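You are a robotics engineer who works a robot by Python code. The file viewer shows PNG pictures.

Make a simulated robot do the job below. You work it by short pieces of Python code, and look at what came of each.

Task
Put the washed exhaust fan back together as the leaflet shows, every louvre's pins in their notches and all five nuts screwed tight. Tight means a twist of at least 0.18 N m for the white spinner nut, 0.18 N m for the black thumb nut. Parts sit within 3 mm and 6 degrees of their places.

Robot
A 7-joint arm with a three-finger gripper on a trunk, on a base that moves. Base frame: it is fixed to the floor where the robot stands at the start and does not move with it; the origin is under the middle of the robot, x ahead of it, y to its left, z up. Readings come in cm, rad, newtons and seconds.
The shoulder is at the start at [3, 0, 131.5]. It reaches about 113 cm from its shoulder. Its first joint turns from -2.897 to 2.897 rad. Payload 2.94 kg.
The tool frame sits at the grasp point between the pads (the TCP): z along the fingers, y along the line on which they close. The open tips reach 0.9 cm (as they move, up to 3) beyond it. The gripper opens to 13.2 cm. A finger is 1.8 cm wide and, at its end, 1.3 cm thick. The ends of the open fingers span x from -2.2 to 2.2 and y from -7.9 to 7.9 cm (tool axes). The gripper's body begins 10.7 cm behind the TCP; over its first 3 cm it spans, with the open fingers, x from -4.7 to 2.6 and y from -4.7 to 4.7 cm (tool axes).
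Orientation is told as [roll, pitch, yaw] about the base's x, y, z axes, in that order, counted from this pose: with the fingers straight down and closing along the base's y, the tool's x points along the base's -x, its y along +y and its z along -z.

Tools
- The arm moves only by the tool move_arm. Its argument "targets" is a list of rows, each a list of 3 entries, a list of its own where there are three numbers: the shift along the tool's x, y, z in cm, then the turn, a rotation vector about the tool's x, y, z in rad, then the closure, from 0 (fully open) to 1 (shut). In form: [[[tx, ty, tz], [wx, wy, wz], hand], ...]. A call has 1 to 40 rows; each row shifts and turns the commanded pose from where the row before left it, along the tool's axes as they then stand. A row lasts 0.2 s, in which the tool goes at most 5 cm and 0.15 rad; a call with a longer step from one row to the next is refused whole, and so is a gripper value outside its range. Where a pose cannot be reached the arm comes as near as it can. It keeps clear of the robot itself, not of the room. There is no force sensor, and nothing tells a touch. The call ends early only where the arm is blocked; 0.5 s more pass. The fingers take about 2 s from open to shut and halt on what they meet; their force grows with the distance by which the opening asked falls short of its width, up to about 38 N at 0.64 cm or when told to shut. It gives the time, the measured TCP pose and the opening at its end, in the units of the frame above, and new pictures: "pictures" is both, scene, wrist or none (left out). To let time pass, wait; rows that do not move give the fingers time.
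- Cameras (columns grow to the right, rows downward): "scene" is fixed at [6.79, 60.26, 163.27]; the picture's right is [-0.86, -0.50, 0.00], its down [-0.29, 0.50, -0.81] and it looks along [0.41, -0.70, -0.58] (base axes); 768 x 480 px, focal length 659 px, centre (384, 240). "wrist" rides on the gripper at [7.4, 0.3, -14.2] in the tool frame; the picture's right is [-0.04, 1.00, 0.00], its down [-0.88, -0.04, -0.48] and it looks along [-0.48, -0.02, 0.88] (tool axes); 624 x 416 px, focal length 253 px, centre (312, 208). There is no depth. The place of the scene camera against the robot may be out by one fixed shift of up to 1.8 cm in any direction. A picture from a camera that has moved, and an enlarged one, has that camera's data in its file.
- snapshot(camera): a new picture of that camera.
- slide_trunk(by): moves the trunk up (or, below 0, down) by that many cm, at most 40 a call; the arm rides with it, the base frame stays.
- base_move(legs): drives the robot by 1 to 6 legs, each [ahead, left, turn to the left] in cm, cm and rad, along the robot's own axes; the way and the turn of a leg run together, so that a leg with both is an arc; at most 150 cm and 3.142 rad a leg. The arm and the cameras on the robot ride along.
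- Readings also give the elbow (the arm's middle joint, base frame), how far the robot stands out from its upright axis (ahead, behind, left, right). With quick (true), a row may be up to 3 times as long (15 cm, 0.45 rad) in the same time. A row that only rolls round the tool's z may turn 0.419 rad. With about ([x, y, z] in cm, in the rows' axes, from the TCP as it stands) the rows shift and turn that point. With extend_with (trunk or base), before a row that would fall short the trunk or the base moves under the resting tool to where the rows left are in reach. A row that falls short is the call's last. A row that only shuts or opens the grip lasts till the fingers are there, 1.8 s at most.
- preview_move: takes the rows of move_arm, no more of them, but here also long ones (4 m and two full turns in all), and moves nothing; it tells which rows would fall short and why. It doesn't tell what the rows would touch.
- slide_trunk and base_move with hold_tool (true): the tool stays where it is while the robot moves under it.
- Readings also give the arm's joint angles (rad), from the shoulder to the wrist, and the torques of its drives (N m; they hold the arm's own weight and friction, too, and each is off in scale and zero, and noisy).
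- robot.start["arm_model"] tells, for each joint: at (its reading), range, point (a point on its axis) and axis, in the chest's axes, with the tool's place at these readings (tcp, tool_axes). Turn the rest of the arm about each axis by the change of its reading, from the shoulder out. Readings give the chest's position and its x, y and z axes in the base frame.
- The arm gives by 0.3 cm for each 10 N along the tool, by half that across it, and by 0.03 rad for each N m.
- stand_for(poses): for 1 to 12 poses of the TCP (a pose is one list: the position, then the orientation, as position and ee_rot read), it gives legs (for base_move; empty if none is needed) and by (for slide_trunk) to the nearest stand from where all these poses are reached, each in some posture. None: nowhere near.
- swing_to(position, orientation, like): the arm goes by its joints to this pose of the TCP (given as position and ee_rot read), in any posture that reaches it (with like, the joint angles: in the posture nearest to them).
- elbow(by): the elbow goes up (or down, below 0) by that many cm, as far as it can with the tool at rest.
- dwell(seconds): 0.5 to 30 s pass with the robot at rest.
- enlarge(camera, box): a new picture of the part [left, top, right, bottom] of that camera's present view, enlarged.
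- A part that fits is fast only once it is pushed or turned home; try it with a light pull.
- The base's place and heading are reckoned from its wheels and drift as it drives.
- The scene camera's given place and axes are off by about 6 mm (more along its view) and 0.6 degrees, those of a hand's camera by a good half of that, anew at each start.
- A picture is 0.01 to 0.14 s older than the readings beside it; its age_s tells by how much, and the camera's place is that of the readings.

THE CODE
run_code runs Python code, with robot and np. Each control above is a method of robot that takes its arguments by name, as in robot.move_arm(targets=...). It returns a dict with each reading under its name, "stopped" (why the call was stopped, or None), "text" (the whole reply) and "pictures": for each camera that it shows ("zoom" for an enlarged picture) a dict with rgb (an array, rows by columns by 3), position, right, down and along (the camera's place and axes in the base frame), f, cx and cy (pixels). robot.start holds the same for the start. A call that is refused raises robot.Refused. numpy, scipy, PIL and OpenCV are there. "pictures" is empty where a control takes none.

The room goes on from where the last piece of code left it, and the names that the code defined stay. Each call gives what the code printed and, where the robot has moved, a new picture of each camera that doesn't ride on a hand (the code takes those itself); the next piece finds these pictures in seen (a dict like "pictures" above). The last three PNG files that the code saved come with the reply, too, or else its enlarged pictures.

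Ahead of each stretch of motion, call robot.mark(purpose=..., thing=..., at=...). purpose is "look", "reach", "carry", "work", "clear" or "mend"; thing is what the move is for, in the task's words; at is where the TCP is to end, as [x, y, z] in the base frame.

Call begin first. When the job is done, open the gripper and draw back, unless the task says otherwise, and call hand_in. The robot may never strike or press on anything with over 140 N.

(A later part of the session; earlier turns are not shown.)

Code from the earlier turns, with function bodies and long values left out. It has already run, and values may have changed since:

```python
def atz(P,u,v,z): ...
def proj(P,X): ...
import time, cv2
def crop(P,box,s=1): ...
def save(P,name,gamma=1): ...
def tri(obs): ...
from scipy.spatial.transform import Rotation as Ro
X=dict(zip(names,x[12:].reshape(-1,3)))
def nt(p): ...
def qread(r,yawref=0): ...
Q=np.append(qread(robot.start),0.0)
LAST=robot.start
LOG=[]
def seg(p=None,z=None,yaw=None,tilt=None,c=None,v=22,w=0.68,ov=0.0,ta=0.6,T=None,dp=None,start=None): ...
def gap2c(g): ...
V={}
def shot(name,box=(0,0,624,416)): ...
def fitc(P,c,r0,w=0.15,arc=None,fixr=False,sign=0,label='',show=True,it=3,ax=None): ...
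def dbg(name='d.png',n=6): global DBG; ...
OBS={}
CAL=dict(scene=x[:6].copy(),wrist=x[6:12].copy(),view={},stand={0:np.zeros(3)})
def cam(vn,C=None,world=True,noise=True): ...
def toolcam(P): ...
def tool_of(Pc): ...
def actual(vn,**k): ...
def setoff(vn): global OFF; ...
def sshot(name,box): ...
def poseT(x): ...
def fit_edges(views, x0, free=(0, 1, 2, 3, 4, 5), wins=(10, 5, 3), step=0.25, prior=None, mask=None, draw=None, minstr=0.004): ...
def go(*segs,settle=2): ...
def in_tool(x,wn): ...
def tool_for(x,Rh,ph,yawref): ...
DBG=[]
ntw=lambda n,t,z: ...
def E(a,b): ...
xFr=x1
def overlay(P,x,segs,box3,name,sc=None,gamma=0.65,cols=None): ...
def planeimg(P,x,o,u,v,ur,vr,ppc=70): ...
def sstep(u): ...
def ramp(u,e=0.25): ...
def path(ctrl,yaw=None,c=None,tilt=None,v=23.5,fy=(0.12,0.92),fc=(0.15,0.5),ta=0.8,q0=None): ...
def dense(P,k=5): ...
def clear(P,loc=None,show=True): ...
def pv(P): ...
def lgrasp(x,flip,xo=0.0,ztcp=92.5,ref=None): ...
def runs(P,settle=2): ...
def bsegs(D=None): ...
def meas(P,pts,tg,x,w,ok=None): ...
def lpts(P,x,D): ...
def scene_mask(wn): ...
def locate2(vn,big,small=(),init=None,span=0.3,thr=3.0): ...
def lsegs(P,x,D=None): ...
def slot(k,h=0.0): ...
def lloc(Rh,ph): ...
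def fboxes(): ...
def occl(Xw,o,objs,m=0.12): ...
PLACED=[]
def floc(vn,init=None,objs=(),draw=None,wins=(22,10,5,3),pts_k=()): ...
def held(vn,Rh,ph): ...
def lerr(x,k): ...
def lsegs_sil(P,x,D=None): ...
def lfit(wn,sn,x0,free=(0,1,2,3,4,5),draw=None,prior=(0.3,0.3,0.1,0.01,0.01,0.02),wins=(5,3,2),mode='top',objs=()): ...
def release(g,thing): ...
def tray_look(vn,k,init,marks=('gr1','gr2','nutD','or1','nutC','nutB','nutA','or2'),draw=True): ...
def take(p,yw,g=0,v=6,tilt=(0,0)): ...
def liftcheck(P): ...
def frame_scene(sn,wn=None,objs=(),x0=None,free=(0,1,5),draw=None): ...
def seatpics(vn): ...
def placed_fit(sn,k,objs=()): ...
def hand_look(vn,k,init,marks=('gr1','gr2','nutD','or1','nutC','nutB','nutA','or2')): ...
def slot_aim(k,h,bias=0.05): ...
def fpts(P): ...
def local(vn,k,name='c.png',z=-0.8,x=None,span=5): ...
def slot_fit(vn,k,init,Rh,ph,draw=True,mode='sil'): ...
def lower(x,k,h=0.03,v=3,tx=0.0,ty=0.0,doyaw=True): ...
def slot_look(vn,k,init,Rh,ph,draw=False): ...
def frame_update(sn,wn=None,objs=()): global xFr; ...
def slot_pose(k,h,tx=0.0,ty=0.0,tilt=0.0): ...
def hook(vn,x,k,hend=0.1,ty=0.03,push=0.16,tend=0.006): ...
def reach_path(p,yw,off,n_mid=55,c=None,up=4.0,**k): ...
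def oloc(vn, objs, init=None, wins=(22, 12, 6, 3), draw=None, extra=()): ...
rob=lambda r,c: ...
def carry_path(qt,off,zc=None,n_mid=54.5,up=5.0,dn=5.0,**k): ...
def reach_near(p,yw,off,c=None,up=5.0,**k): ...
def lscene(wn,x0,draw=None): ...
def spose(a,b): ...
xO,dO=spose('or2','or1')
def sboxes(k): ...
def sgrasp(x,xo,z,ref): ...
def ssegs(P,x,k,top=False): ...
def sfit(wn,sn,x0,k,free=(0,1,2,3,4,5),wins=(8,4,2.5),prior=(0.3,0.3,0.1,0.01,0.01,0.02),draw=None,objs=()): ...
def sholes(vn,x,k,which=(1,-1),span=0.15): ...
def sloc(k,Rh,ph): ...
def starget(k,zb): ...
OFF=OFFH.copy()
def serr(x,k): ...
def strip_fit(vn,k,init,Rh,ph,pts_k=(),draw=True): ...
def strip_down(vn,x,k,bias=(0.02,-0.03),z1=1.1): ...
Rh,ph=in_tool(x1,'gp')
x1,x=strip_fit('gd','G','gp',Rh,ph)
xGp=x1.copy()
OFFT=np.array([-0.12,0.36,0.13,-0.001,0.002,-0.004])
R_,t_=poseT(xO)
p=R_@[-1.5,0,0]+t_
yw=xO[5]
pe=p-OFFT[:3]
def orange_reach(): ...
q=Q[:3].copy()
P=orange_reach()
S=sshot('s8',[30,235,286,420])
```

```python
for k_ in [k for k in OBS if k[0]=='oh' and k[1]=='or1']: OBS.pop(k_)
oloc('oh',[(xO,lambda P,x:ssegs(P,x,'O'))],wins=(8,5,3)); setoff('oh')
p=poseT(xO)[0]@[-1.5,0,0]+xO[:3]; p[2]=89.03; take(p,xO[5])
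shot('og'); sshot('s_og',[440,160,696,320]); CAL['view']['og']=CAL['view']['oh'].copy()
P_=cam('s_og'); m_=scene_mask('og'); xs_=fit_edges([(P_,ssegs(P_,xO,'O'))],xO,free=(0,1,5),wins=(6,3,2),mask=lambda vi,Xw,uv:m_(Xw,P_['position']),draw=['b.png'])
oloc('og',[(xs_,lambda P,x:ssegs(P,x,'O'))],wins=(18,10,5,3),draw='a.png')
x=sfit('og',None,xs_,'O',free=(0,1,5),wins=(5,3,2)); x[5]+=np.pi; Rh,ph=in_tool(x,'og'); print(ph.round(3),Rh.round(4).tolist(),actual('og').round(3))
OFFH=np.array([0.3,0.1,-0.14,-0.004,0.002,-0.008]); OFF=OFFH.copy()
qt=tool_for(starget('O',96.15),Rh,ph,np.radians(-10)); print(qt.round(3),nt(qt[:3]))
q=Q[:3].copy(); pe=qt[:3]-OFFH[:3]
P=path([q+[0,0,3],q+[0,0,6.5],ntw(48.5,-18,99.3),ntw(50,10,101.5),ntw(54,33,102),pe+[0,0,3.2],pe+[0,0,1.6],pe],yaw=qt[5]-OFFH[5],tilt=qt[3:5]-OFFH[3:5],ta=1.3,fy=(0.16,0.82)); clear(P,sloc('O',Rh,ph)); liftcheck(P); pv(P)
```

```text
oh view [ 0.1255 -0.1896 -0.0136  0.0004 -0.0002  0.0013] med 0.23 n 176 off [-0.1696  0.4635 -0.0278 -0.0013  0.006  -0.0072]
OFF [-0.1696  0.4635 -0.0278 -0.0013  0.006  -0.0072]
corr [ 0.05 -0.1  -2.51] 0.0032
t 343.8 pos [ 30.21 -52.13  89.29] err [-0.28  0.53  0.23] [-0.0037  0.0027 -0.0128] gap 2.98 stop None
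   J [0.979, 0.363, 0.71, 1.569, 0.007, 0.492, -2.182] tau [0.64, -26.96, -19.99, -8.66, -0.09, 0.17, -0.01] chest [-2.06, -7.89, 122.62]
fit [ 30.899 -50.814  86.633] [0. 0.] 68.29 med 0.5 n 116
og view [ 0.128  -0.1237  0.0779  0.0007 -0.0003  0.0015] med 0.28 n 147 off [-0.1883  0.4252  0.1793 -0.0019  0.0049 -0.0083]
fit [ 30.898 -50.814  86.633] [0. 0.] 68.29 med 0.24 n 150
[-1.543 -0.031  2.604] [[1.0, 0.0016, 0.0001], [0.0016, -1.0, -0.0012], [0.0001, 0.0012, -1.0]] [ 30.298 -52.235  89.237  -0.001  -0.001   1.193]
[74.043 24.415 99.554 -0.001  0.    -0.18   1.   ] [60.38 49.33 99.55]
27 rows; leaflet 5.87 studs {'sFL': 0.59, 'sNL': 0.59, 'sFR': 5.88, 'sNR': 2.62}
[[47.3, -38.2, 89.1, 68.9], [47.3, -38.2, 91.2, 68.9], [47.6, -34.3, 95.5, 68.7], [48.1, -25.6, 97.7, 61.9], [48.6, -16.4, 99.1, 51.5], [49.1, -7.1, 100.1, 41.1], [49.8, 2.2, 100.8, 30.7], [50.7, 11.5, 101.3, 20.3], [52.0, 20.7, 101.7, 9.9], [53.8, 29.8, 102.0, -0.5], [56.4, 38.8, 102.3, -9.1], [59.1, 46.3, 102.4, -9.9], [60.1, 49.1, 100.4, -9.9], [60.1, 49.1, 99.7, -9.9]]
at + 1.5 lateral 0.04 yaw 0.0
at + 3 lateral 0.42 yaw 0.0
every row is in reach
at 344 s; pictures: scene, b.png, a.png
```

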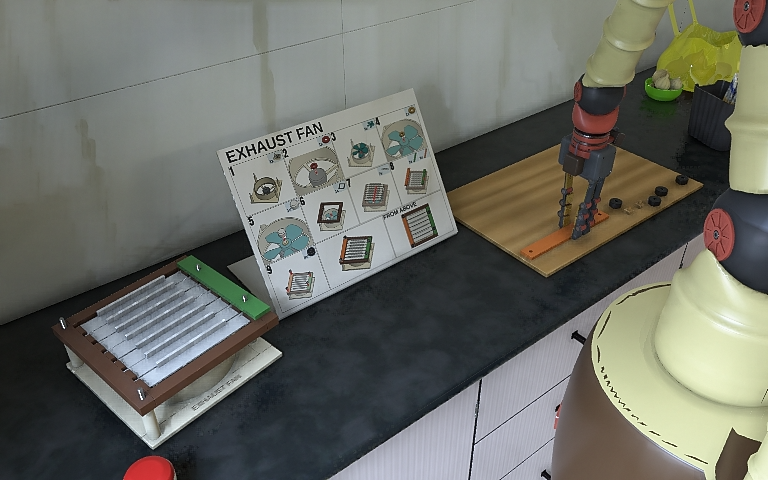

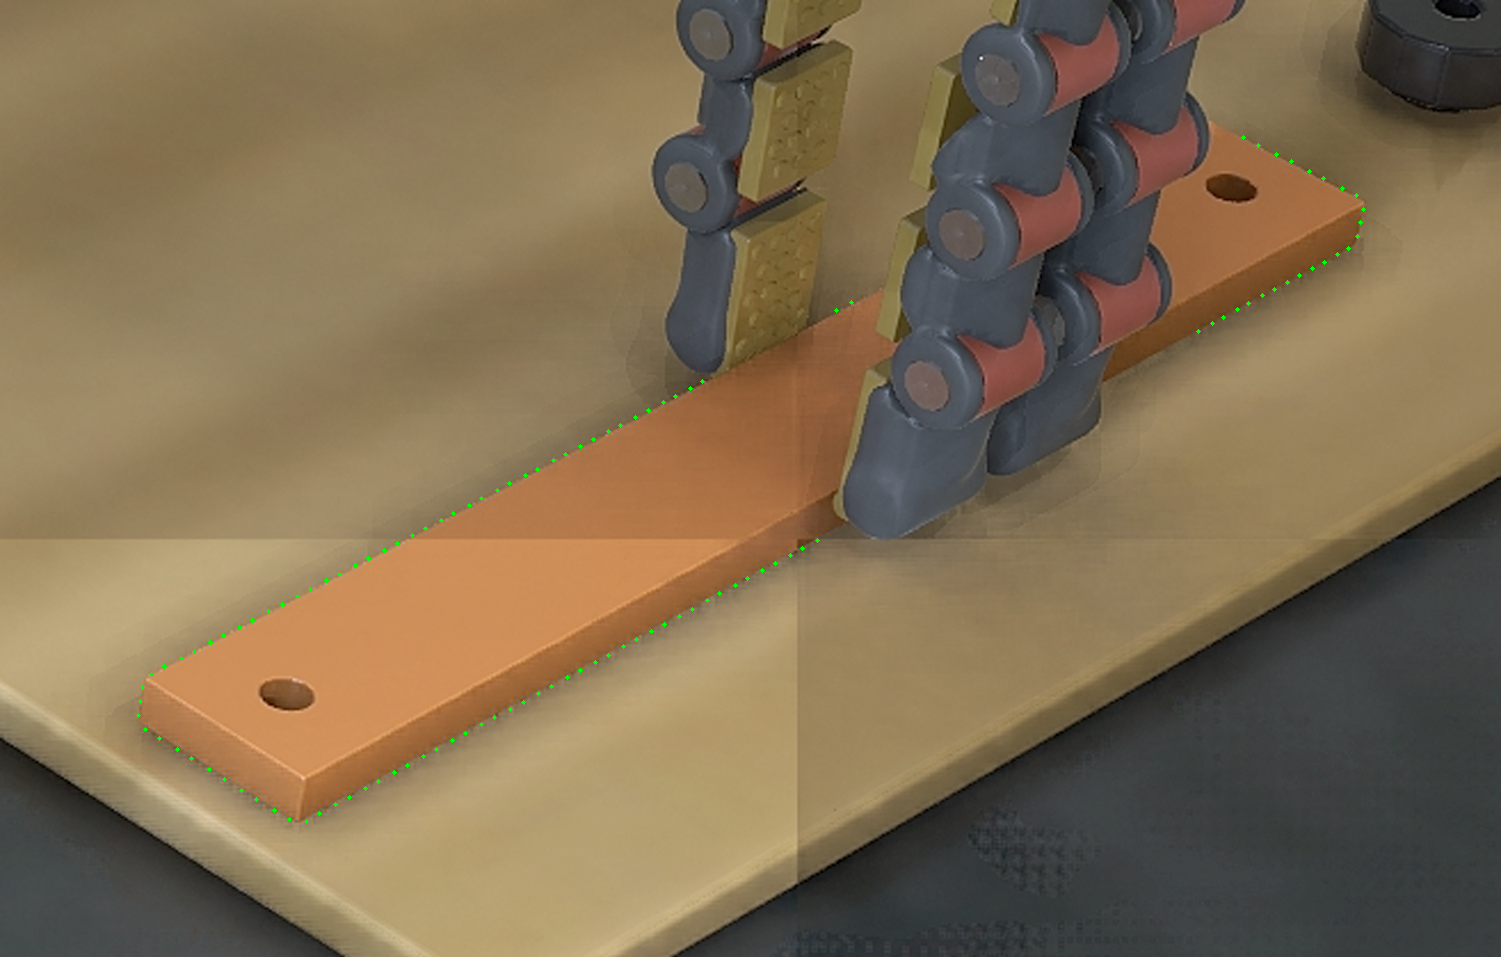

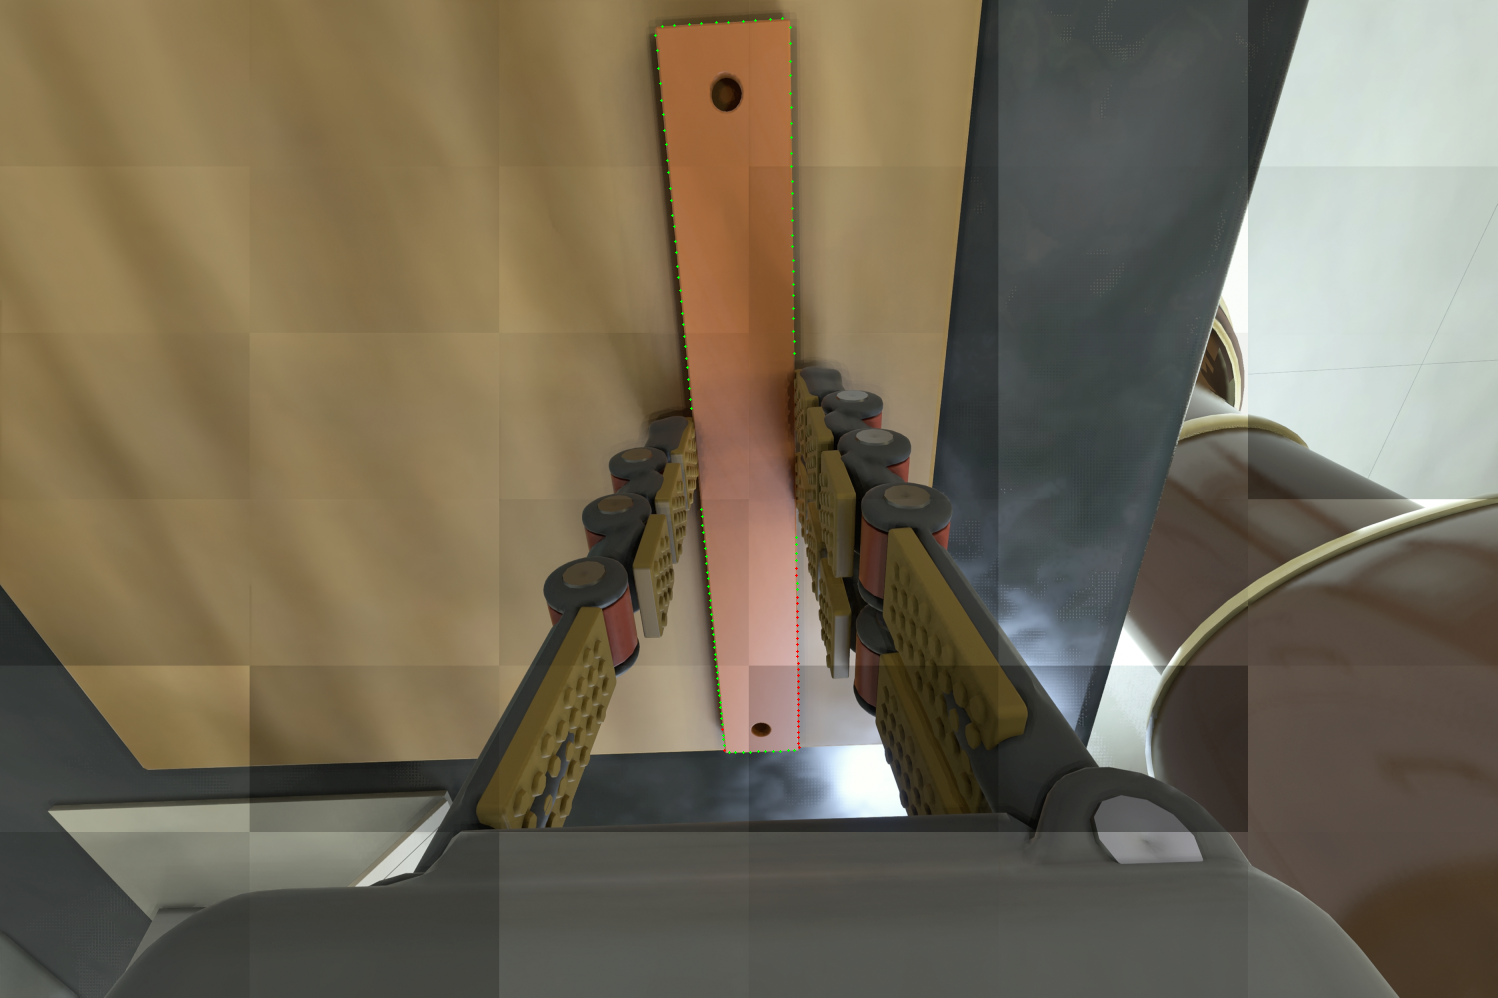

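```python
robot.mark(purpose='carry',thing='orange strip',at=[float(qt[0]),float(qt[1]),float(qt[2]-2.4)])
runs(P)
shot('op'); S=sshot('s_op',[30,235,286,420])
x1,x=strip_fit('op','O','gp',Rh,ph); sholes('op',x,'O'); sholes('s_op',x,'O'); dbg()
```

```text
t 350.5 pos [74.32 24.3  99.79] err [ 0.58 -0.02  0.1 ] [-0.003   0.0006 -0.0048] gap 2.98 stop None
   J [-0.415, 0.925, 0.265, 0.812, 0.0, 1.131, 0.588] tau [0.84, -41.04, -26.7, -14.83, -0.09, 0.13, -0.05] chest [-1.58, -7.17, 122.62]
op view [ 0.0069 -0.1783 -0.084  -0.0008  0.0009 -0.0019] med 0.02 n 95 off [ 0.4717  0.0139 -0.0409 -0.0017 -0.0023 -0.0034]
fit [75.745 24.038 97.055] [ 0.0023 -0.0043] 169.88 med 0.25 n 150
   sNL [0.083 0.215 0.657]
   sFL [-0.023  0.192  0.73 ]
fit [75.755 24.034 97.078] [ 0.0339 -0.0075] 169.88 med 0.49 n 250
   sNL [0.061 0.223 0.705]
   sFL [-0.047  0.201  0.73 ]
in hand [-1.559 -0.026  2.581]
 hole 1 [0.016 0.004 0.   ] 0.374
 hole -1 [0.01  0.002 0.   ] 0.37
 hole 1 [ 0.01  -0.041 -0.001] 0.378
 hole -1 [-0.071 -0.168 -0.006] 0.321
at 350 s; pictures: scene, a.png, b.png, d.png
```

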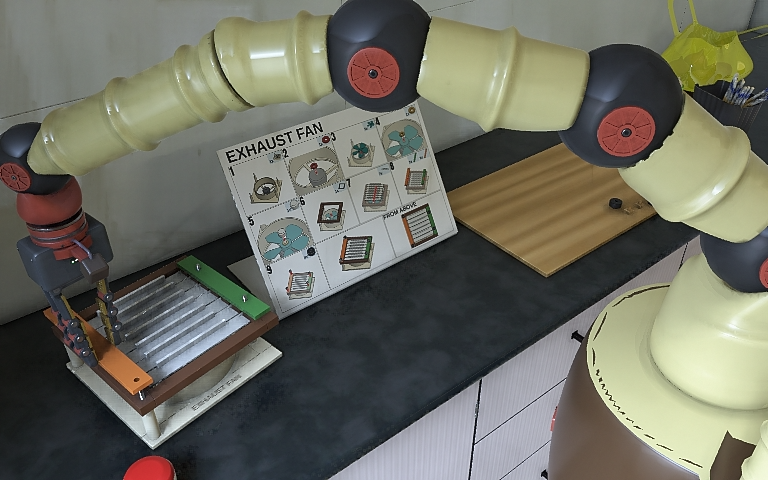

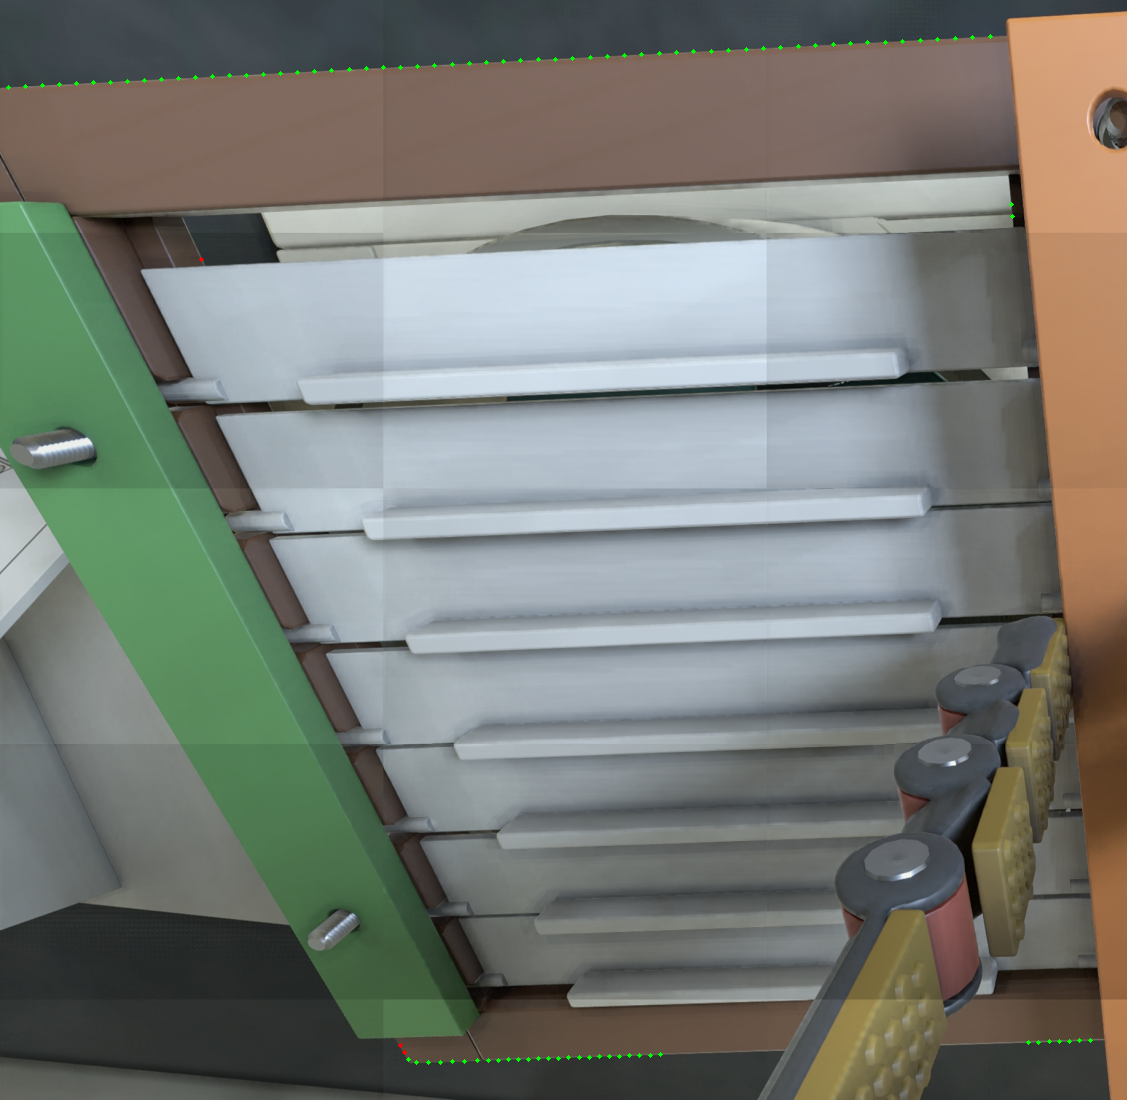

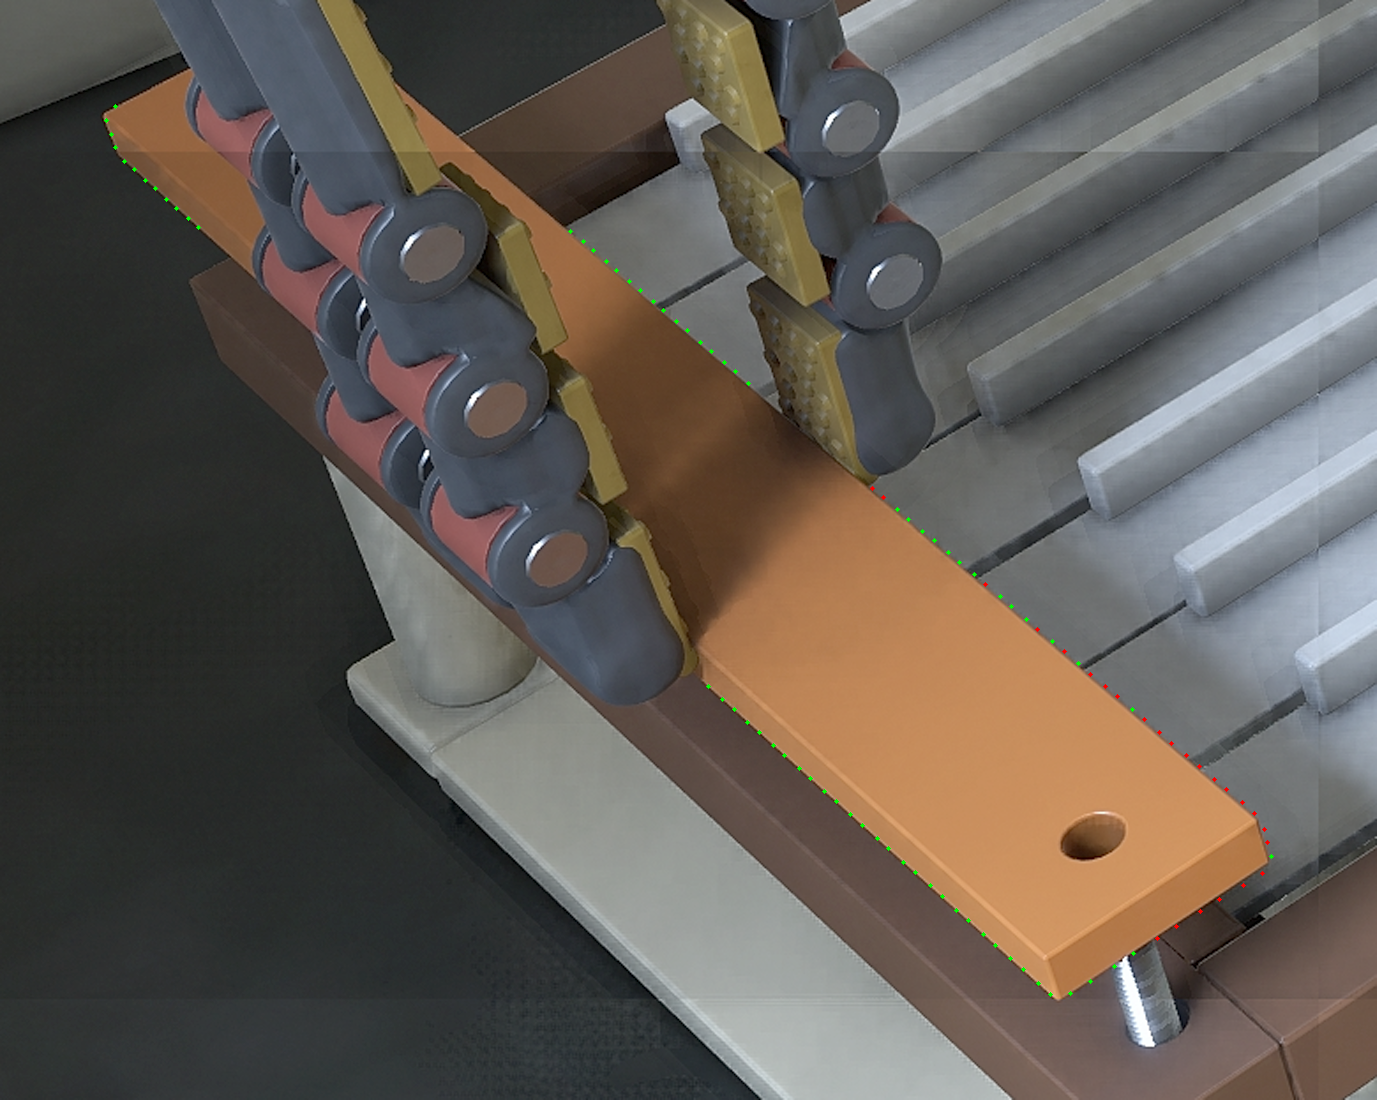

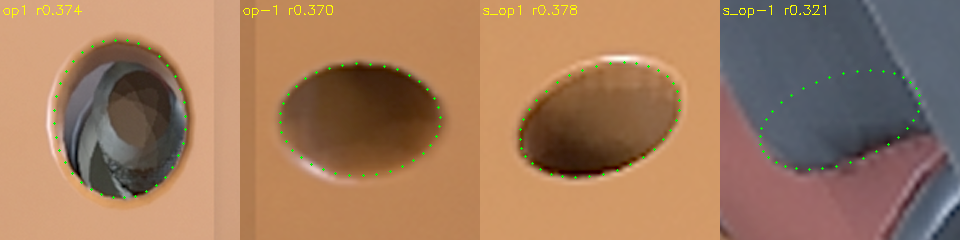

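```python
x1,x=strip_fit('op','O','op',Rh,ph,pts_k=['sNR','sFR','sNL'],draw=False)
P_=cam('op')
for k in ['sNR','sFR','sNL']:
    c,r_,e=fitc(P_,X[k],0.2,0.06,fixr=True,it=2,label=k,show=False); print(k,(poseT(xFr)[0].T@(c-X[k])).round(3))
sholes('op',x1,'O'); sholes('s_op',x1,'O',which=(1,)); dbg()
```

```text
op view [ 0.004  -0.1806 -0.0743 -0.0002  0.0012 -0.0006] med 0.46 n 95 off [ 0.4672  0.0303 -0.0343 -0.001  -0.002  -0.0021]
fit [75.74  24.058 97.061] [ 0.003 -0.004] 169.95 med 0.25 n 150
   sNL [0.078 0.206 0.667]
   sFL [-0.056  0.183  0.732]
fit [75.75  24.054 97.089] [ 0.0256 -0.0057] 169.95 med 0.45 n 250
   sNL [0.061 0.215 0.719]
   sFL [-0.071  0.192  0.737]
in hand [-1.559 -0.027  2.576]
sNR [ 0.003 -0.013  0.   ]
sFR [-0.002 -0.021  0.   ]
sNL [-0.007  0.     0.   ]
 hole 1 [0.01  0.009 0.   ] 0.375
 hole -1 [-0.     0.003  0.   ] 0.37
 hole 1 [-0.047 -0.019 -0.   ] 0.379
at 350 s; pictures: d.png
```

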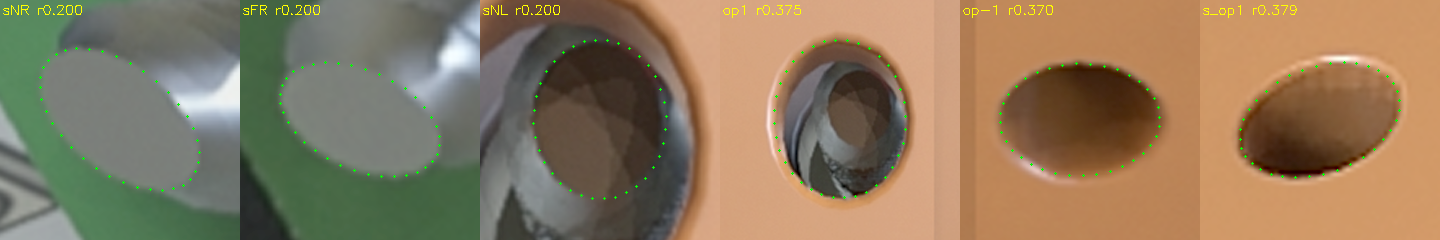

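```python
Rh,ph=in_tool(x1,'op'); xm=x1.copy(); xm[2]+=0.015; xm[5]-=0.002
strip_down('op',xm,'O',bias=(0.02,-0.05))
shot('od'); sshot('s_od',[30,235,286,420]); x1,x=strip_fit('od','O','op',Rh,ph,pts_k=['sNR','sFR'],draw=False); save(crop(V['s_od'],[0,100,1536,1200],1.0),'b.png',0.8); save(crop(V['od'],[0,0,3744,2496],0.35),'a.png',0.8)
```

```text
OFF [ 0.4672  0.0303 -0.0343 -0.001  -0.002  -0.0021]
corr [-0.24   0.041  0.   ] -0.0044 down 2.55
t 351.9 pos [74.09 24.56 98.4 ] err [ 0.59  0.2  -0.03] [-0.004   0.0008 -0.0104] gap 2.98 stop None
   J [-0.417, 0.93, 0.276, 0.819, -0.002, 1.112, 0.599] tau [1.2, -42.08, -26.29, -14.06, 0.01, 0.01, 0.02] chest [-1.56, -7.15, 122.62]
change [ 0.01   0.219 -0.124 -0.001  0.    -0.006] [ 0.4 -1.   0.4  0.8  0.1 -0.1  0.1]
t 353.1 pos [74.03 24.5  97.09] err [ 0.53  0.14 -0.08] [-0.002   0.0005 -0.0104] gap 2.98 stop None
   J [-0.417, 0.942, 0.279, 0.815, 0.0, 1.096, 0.599] tau [0.74, -39.1, -24.53, -12.75, -0.01, -0.16, -0.06] chest [-1.6, -7.17, 122.63]
change [-0.05   0.159 -0.174  0.001 -0.    -0.006] [-0.1  1.9  2.2  2.1  0.1 -0.3 -0. ]
od view [ 0.0947 -0.2038  0.1289 -0.0002  0.0022  0.0003] med 0.01 n 88 off [ 0.4663  0.0893 -0.0058 -0.0026  0.0026 -0.0079]
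fit [75.482 24.135 94.557] [0.0014 0.0006] 169.38 med 0.5 n 149
   sNL [-0.058 -0.067 -1.793]
   sFL [ 0.019 -0.09  -1.816]
fit [75.492 24.134 94.592] [-0.002  0.003] 169.37 med 0.28 n 246
   sNL [-0.057 -0.059 -1.739]
   sFL [ 0.022 -0.082 -1.8  ]
in hand [-1.557 -0.027  2.569]
at 353 s; pictures: scene, b.png, a.png
```

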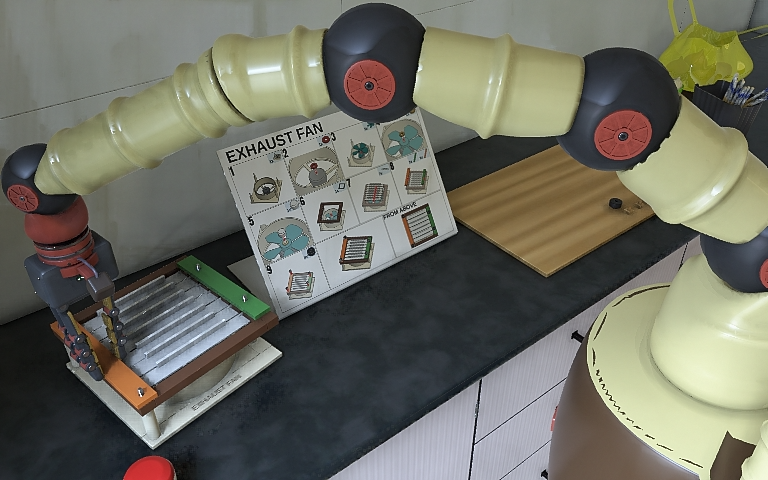

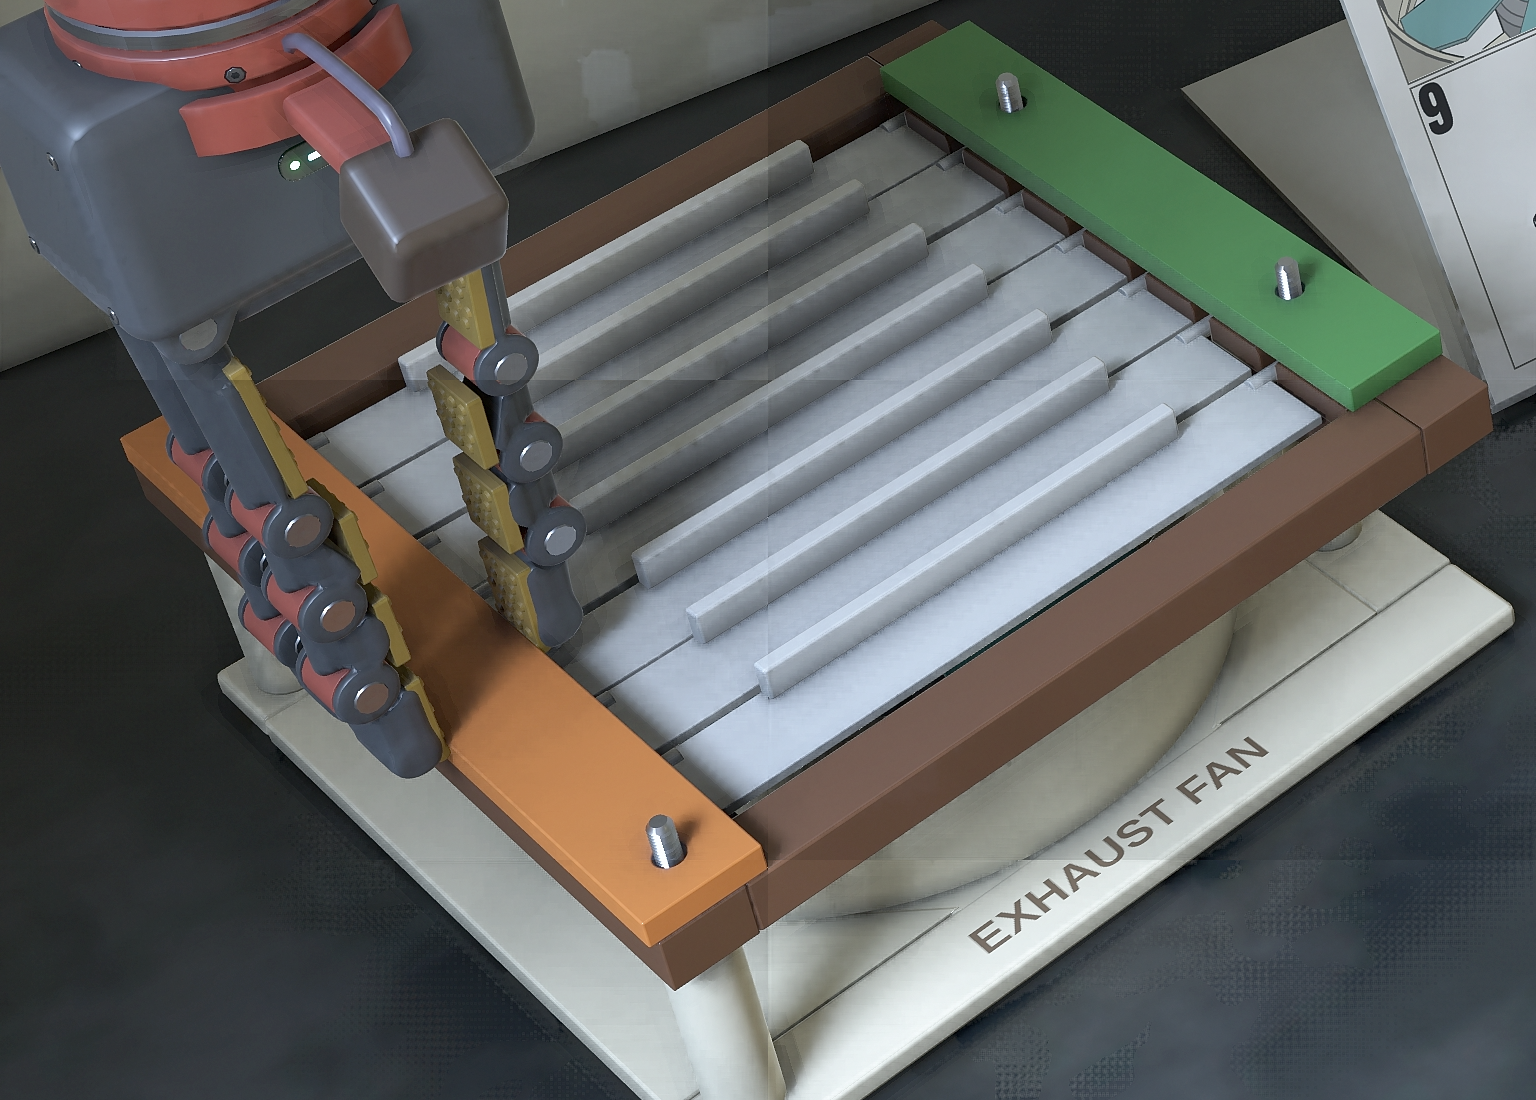

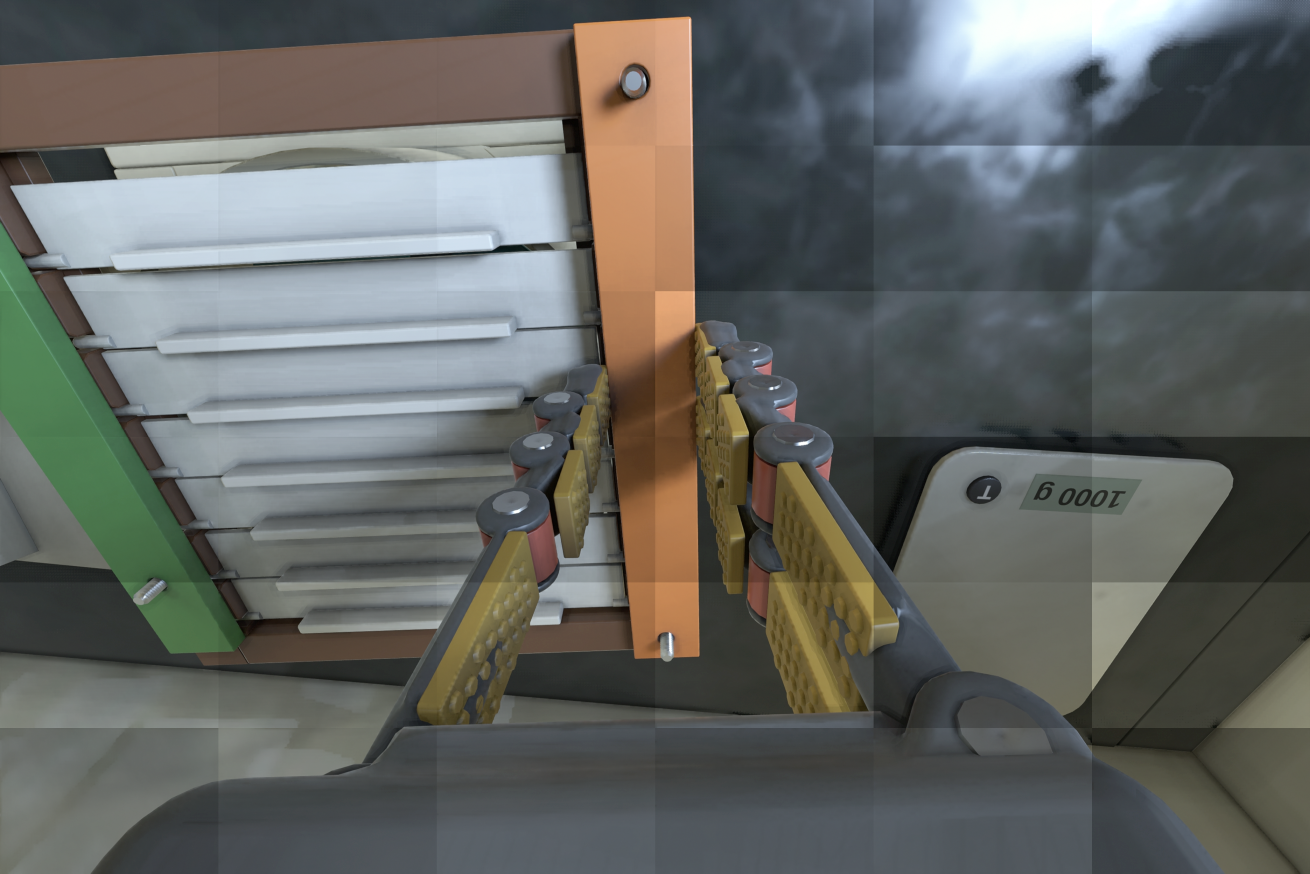

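```python
for i,(q_,r_) in enumerate(LOG):
    if abs(q_[0]-73.6)<1 and abs(q_[1]-13.7)<1 and 80<r_['time_s']<160: print(i,r_['time_s'],q_[:3].round(2),round(q_[5],3),'gcmd',round(13.2*(1-q_[6]),2),'pos',r_['position'],'gap',r_['finger_gap'],'J7',r_['joint angles'][6],'tau',[r_['joint torques'][j] for j in(1,6)])
ims=[]
for vn,k in [('l3h','nutB'),('l3h','nutC'),('l5h','nutD'),('l4h','nutA')]:
    im=planeimg(cam(vn),np.r_[X[k],0,0,0],[0,0,0],[1,0,0],[0,-1,0],(-1.8,1.8),(-1.8,1.8),100).copy(); im=(255*(im/255.)**0.5).astype(np.uint8)
    for r_ in(1.25,1.35):
        for a in np.arange(0,360,6): cv2.circle(im,(int(180+100*r_*np.cos(np.radians(a))),int(180+100*r_*np.sin(np.radians(a)))),1,(0,255,0) if r_<1.3 else (255,0,0),-1)
    ims.append(im)
save(np.hstack(ims),'a.png')
P_=cam('s_l3g'); uv=proj(P_,X['nutC']); save(crop(P_,[uv[0]-150,uv[1]-130,uv[0]+170,uv[1]+100],4),'b.png',0.5)
```

```text
29 90.6 [ 73.56  13.39 102.  ] 3.248 gcmd 2.3 pos [73.69, 13.77, 102.13] gap 2.71 J7 -2.866 tau [-41.44, -0.03]
30 92.5 [73.7  13.68 95.7 ] 3.246 gcmd 2.3 pos [73.73, 13.89, 95.67] gap 2.71 J7 -2.864 tau [-42.58, -0.04]
31 93.4 [73.8  13.7  95.45] 3.246 gcmd 2.3 pos [74.05, 13.93, 95.5] gap 2.71 J7 -2.866 tau [-42.34, -0.05]
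32 94.8 [73.7  13.7  95.05] 3.246 gcmd 2.3 pos [73.92, 13.88, 95.06] gap 2.71 J7 -2.866 tau [-42.24, -0.12]
33 95.4 [73.7  13.72 94.8 ] 3.246 gcmd 2.3 pos [73.86, 13.94, 94.78] gap 2.71 J7 -2.866 tau [-41.27, -0.04]
34 96.2 [73.7  13.72 94.55] 3.246 gcmd 2.3 pos [73.86, 13.94, 94.78] gap 2.71 J7 -2.866 tau [-37.17, -0.16]
35 98.9 [73.7  13.72 94.55] 0.346 gcmd 2.3 pos [73.63, 13.82, 94.78] gap 2.71 J7 0.03 tau [-40.02, -0.02]
36 101.3 [73.7  13.72 94.55] -2.524 gcmd 2.3 pos [73.83, 13.94, 94.71] gap 2.71 J7 2.901 tau [-39.9, 0.07]
37 105.7 [73.59 13.68 94.23] 3.276 gcmd 3.5 pos [73.65, 13.79, 94.09] gap 3.49 J7 -2.899 tau [-41.9, -0.01]
38 110.0 [73.64 13.68 94.23] -2.524 gcmd 2.55 pos [73.72, 13.89, 94.08] gap 2.69 J7 2.899 tau [-45.1, 0.01]
39 118.6 [73.64 13.68 94.12] -2.524 gcmd 2.55 pos [73.84, 13.95, 94.03] gap 2.69 J7 2.902 tau [-45.36, -0.04]
40 127.2 [73.64 13.68 93.99] -2.524 gcmd 2.55 pos [73.76, 13.9, 93.97] gap 2.69 J7 2.904 tau [-44.1, -0.16]
41 134.2 [73.64 13.68 93.93] 1.976 gcmd 2.52 pos [73.91, 13.9, 93.91] gap 2.69 J7 -1.599 tau [-44.62, -0.21]
42 135.6 [73.64 13.68 93.93] 1.276 gcmd 2.52 pos [73.88, 13.91, 93.91] gap 2.72 J7 -0.901 tau [-43.19, 0.02]
43 137.0 [73.64 13.68 93.93] 0.576 gcmd 2.52 pos [73.73, 13.87, 93.94] gap 2.63 J7 -0.201 tau [-44.12, -0.1]
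44 138.3 [73.64 13.68 93.93] -0.124 gcmd 2.52 pos [73.69, 13.87, 93.96] gap 2.69 J7 0.501 tau [-44.63, 0.06]
45 139.6 [73.64 13.68 93.93] -0.824 gcmd 2.52 pos [73.72, 13.87, 93.98] gap 2.69 J7 1.201 tau [-44.22, -0.04]
46 140.9 [73.64 13.68 93.93] -1.524 gcmd 2.52 pos [73.74, 13.96, 94.1] gap 2.72 J7 1.901 tau [-41.57, -0.02]
47 142.5 [73.64 13.68 93.93] -2.224 gcmd 2.52 pos [73.79, 14.05, 94.04] gap 2.72 J7 2.599 tau [-42.09, -0.04]
48 143.3 [73.64 13.68 93.93] -2.224 gcmd 2.0 pos [73.79, 14.04, 94.04] gap 2.72 J7 2.594 tau [-39.73, -0.17]
49 143.9 [73.64 13.68 93.93] -2.324 gcmd 2.0 pos [73.85, 13.92, 93.87] gap 2.67 J7 2.688 tau [-41.01, 0.33]
50 144.4 [73.64 13.68 93.93] -2.324 gcmd 2.0 pos [73.85, 13.92, 93.87] gap 2.67 J7 2.691 tau [-40.74, 0.28]
51 145.5 [73.64 13.68 93.93] -2.324 gcmd 3.4 pos [73.79, 13.93, 93.96] gap 3.37 J7 2.702 tau [-41.73, -0.07]
at 353 s; pictures: a.png, b.png
```

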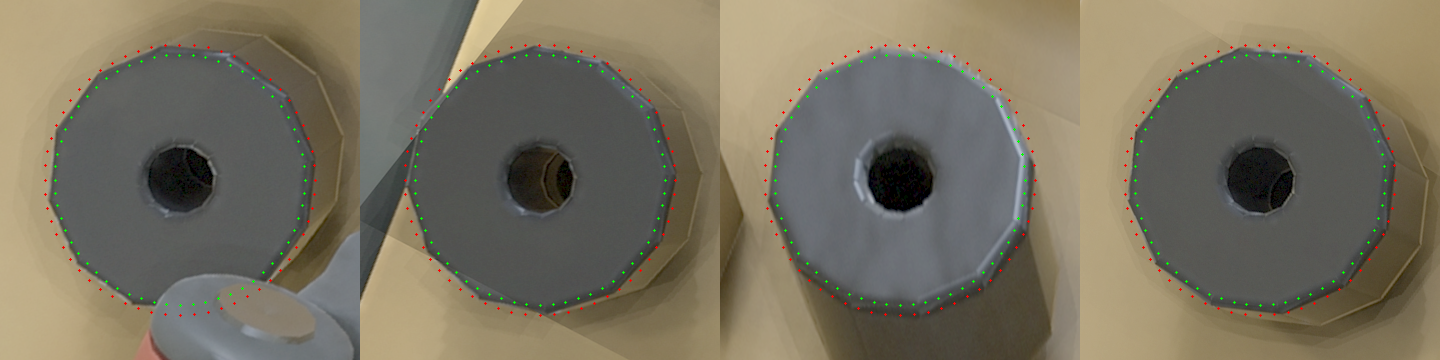

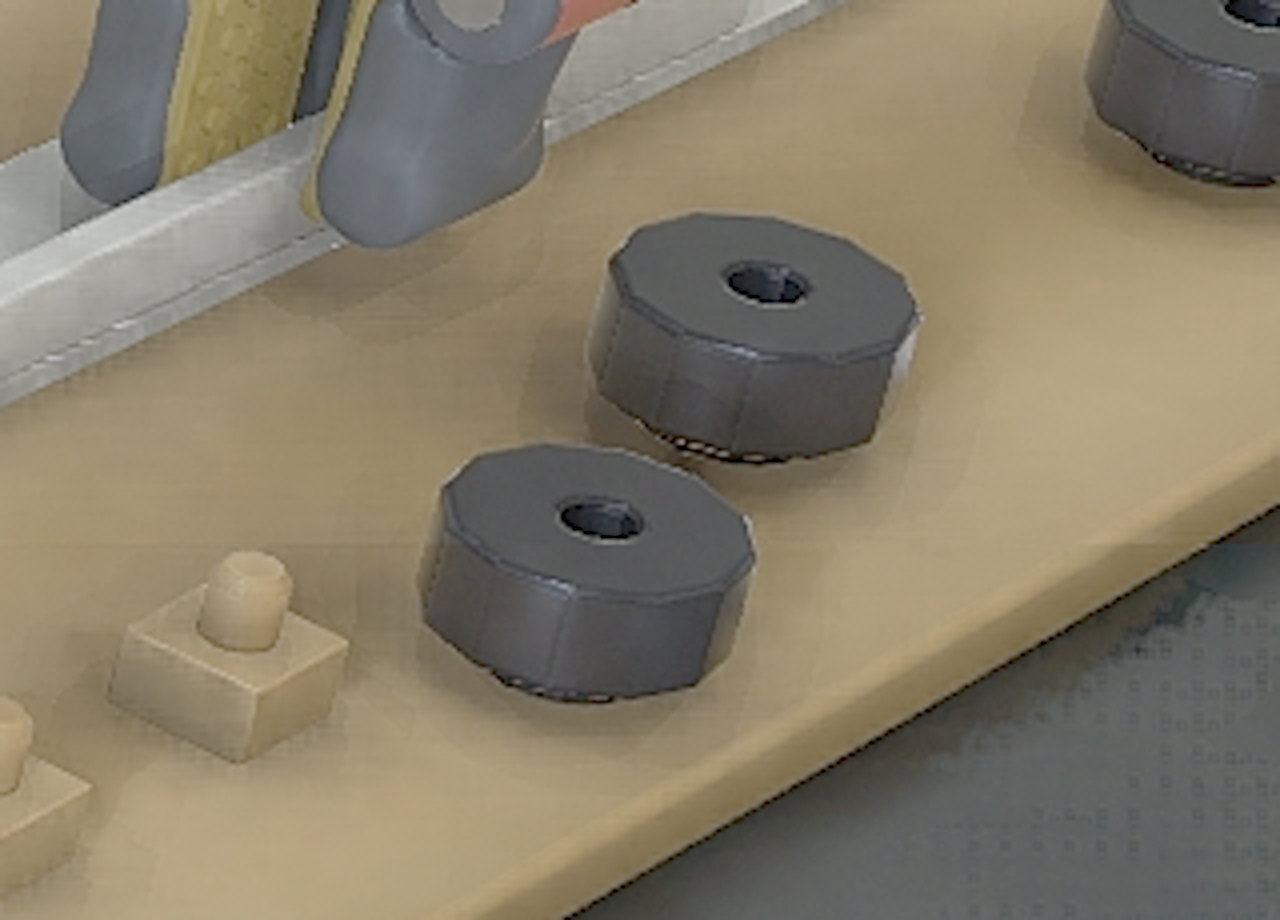

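```python
import inspect
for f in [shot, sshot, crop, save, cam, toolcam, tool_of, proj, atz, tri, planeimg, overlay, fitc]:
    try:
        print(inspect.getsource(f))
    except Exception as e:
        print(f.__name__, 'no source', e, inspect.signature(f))
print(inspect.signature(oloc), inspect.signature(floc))
sshot('s9',[440,160,696,320]); save(V['s9']['rgb'] if 'rgb' in V['s9'] else cam('s9')['rgb'],'a.png')
P=cam('s9')
for k in ['nutA','nutB','nutC','nutD']: print(k,proj(P,X[k]))
```

```text
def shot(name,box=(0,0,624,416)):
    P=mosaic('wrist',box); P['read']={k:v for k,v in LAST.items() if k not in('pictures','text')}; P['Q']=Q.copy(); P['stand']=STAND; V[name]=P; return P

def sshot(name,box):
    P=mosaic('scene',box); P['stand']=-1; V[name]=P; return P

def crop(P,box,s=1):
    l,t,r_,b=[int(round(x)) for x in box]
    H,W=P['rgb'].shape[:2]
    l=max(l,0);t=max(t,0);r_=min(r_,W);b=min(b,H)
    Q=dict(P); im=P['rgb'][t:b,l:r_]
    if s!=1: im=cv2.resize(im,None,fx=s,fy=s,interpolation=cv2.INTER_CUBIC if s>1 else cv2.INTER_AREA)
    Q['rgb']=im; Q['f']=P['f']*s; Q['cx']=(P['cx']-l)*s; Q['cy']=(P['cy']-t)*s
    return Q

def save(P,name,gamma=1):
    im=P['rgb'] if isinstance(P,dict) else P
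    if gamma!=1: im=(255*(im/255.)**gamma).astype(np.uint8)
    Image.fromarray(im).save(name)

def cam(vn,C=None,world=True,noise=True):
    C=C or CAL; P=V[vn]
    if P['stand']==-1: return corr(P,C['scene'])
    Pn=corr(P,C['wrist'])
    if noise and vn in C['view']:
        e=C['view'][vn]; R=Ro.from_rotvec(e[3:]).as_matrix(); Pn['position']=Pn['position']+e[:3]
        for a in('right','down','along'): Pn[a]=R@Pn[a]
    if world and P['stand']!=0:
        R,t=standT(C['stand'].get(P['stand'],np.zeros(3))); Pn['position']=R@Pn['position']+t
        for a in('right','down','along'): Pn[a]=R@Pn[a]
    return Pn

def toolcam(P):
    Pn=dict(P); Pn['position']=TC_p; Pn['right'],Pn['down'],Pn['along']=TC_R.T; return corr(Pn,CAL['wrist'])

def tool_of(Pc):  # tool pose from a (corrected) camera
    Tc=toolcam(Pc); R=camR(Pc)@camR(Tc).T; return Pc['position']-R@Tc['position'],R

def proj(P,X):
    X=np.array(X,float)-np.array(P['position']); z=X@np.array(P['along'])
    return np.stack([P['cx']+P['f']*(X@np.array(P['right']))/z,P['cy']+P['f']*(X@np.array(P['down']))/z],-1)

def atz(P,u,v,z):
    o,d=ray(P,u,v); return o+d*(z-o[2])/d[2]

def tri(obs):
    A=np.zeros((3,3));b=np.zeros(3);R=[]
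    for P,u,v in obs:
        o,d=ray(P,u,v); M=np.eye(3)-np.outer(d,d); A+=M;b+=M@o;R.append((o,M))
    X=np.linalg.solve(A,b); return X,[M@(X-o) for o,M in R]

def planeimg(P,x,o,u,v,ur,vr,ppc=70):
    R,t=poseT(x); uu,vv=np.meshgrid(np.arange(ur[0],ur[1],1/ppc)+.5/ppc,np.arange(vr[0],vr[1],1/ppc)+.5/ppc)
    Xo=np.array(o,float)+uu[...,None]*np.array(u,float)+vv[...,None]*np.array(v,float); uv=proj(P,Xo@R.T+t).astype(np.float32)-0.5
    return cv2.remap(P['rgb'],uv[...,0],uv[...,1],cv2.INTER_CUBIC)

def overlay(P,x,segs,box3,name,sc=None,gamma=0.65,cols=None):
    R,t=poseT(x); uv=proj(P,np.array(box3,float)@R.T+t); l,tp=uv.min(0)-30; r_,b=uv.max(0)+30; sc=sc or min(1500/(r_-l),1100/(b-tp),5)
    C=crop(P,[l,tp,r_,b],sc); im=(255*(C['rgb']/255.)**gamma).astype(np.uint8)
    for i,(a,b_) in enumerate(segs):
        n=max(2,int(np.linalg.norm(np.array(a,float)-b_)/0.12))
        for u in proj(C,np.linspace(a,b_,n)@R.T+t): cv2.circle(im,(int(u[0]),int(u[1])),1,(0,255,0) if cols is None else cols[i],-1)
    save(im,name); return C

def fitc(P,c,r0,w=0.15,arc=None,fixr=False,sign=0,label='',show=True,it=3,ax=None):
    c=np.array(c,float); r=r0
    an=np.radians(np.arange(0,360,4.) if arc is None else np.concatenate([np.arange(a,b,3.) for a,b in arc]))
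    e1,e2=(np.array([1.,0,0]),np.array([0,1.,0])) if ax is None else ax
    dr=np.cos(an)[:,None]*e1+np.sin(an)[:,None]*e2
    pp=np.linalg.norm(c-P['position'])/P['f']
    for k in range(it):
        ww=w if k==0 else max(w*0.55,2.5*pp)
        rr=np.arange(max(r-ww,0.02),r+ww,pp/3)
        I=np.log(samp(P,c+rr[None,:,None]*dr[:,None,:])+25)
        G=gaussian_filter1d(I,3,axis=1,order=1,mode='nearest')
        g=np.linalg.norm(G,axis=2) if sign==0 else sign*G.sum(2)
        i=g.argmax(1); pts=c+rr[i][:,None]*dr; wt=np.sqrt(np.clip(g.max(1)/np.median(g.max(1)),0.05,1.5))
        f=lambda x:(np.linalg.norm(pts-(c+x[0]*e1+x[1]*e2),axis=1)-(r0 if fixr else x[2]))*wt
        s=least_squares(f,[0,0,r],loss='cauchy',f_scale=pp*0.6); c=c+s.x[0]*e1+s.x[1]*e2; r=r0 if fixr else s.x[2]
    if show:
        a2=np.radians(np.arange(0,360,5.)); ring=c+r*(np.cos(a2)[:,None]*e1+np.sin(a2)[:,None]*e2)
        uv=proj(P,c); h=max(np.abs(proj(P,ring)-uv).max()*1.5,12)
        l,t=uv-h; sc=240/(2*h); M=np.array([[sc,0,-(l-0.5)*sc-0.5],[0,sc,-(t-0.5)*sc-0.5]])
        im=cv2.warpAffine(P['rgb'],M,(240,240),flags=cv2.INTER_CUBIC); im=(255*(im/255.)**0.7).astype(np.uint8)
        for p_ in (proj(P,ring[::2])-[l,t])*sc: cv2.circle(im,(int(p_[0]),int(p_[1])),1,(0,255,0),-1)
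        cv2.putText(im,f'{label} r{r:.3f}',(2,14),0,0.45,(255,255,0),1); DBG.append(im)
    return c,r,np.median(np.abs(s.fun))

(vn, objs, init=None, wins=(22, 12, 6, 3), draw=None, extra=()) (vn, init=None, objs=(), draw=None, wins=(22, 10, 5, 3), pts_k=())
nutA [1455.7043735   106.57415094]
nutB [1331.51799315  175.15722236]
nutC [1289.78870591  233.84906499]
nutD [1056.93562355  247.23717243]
at 353 s; pictures: a.png
```

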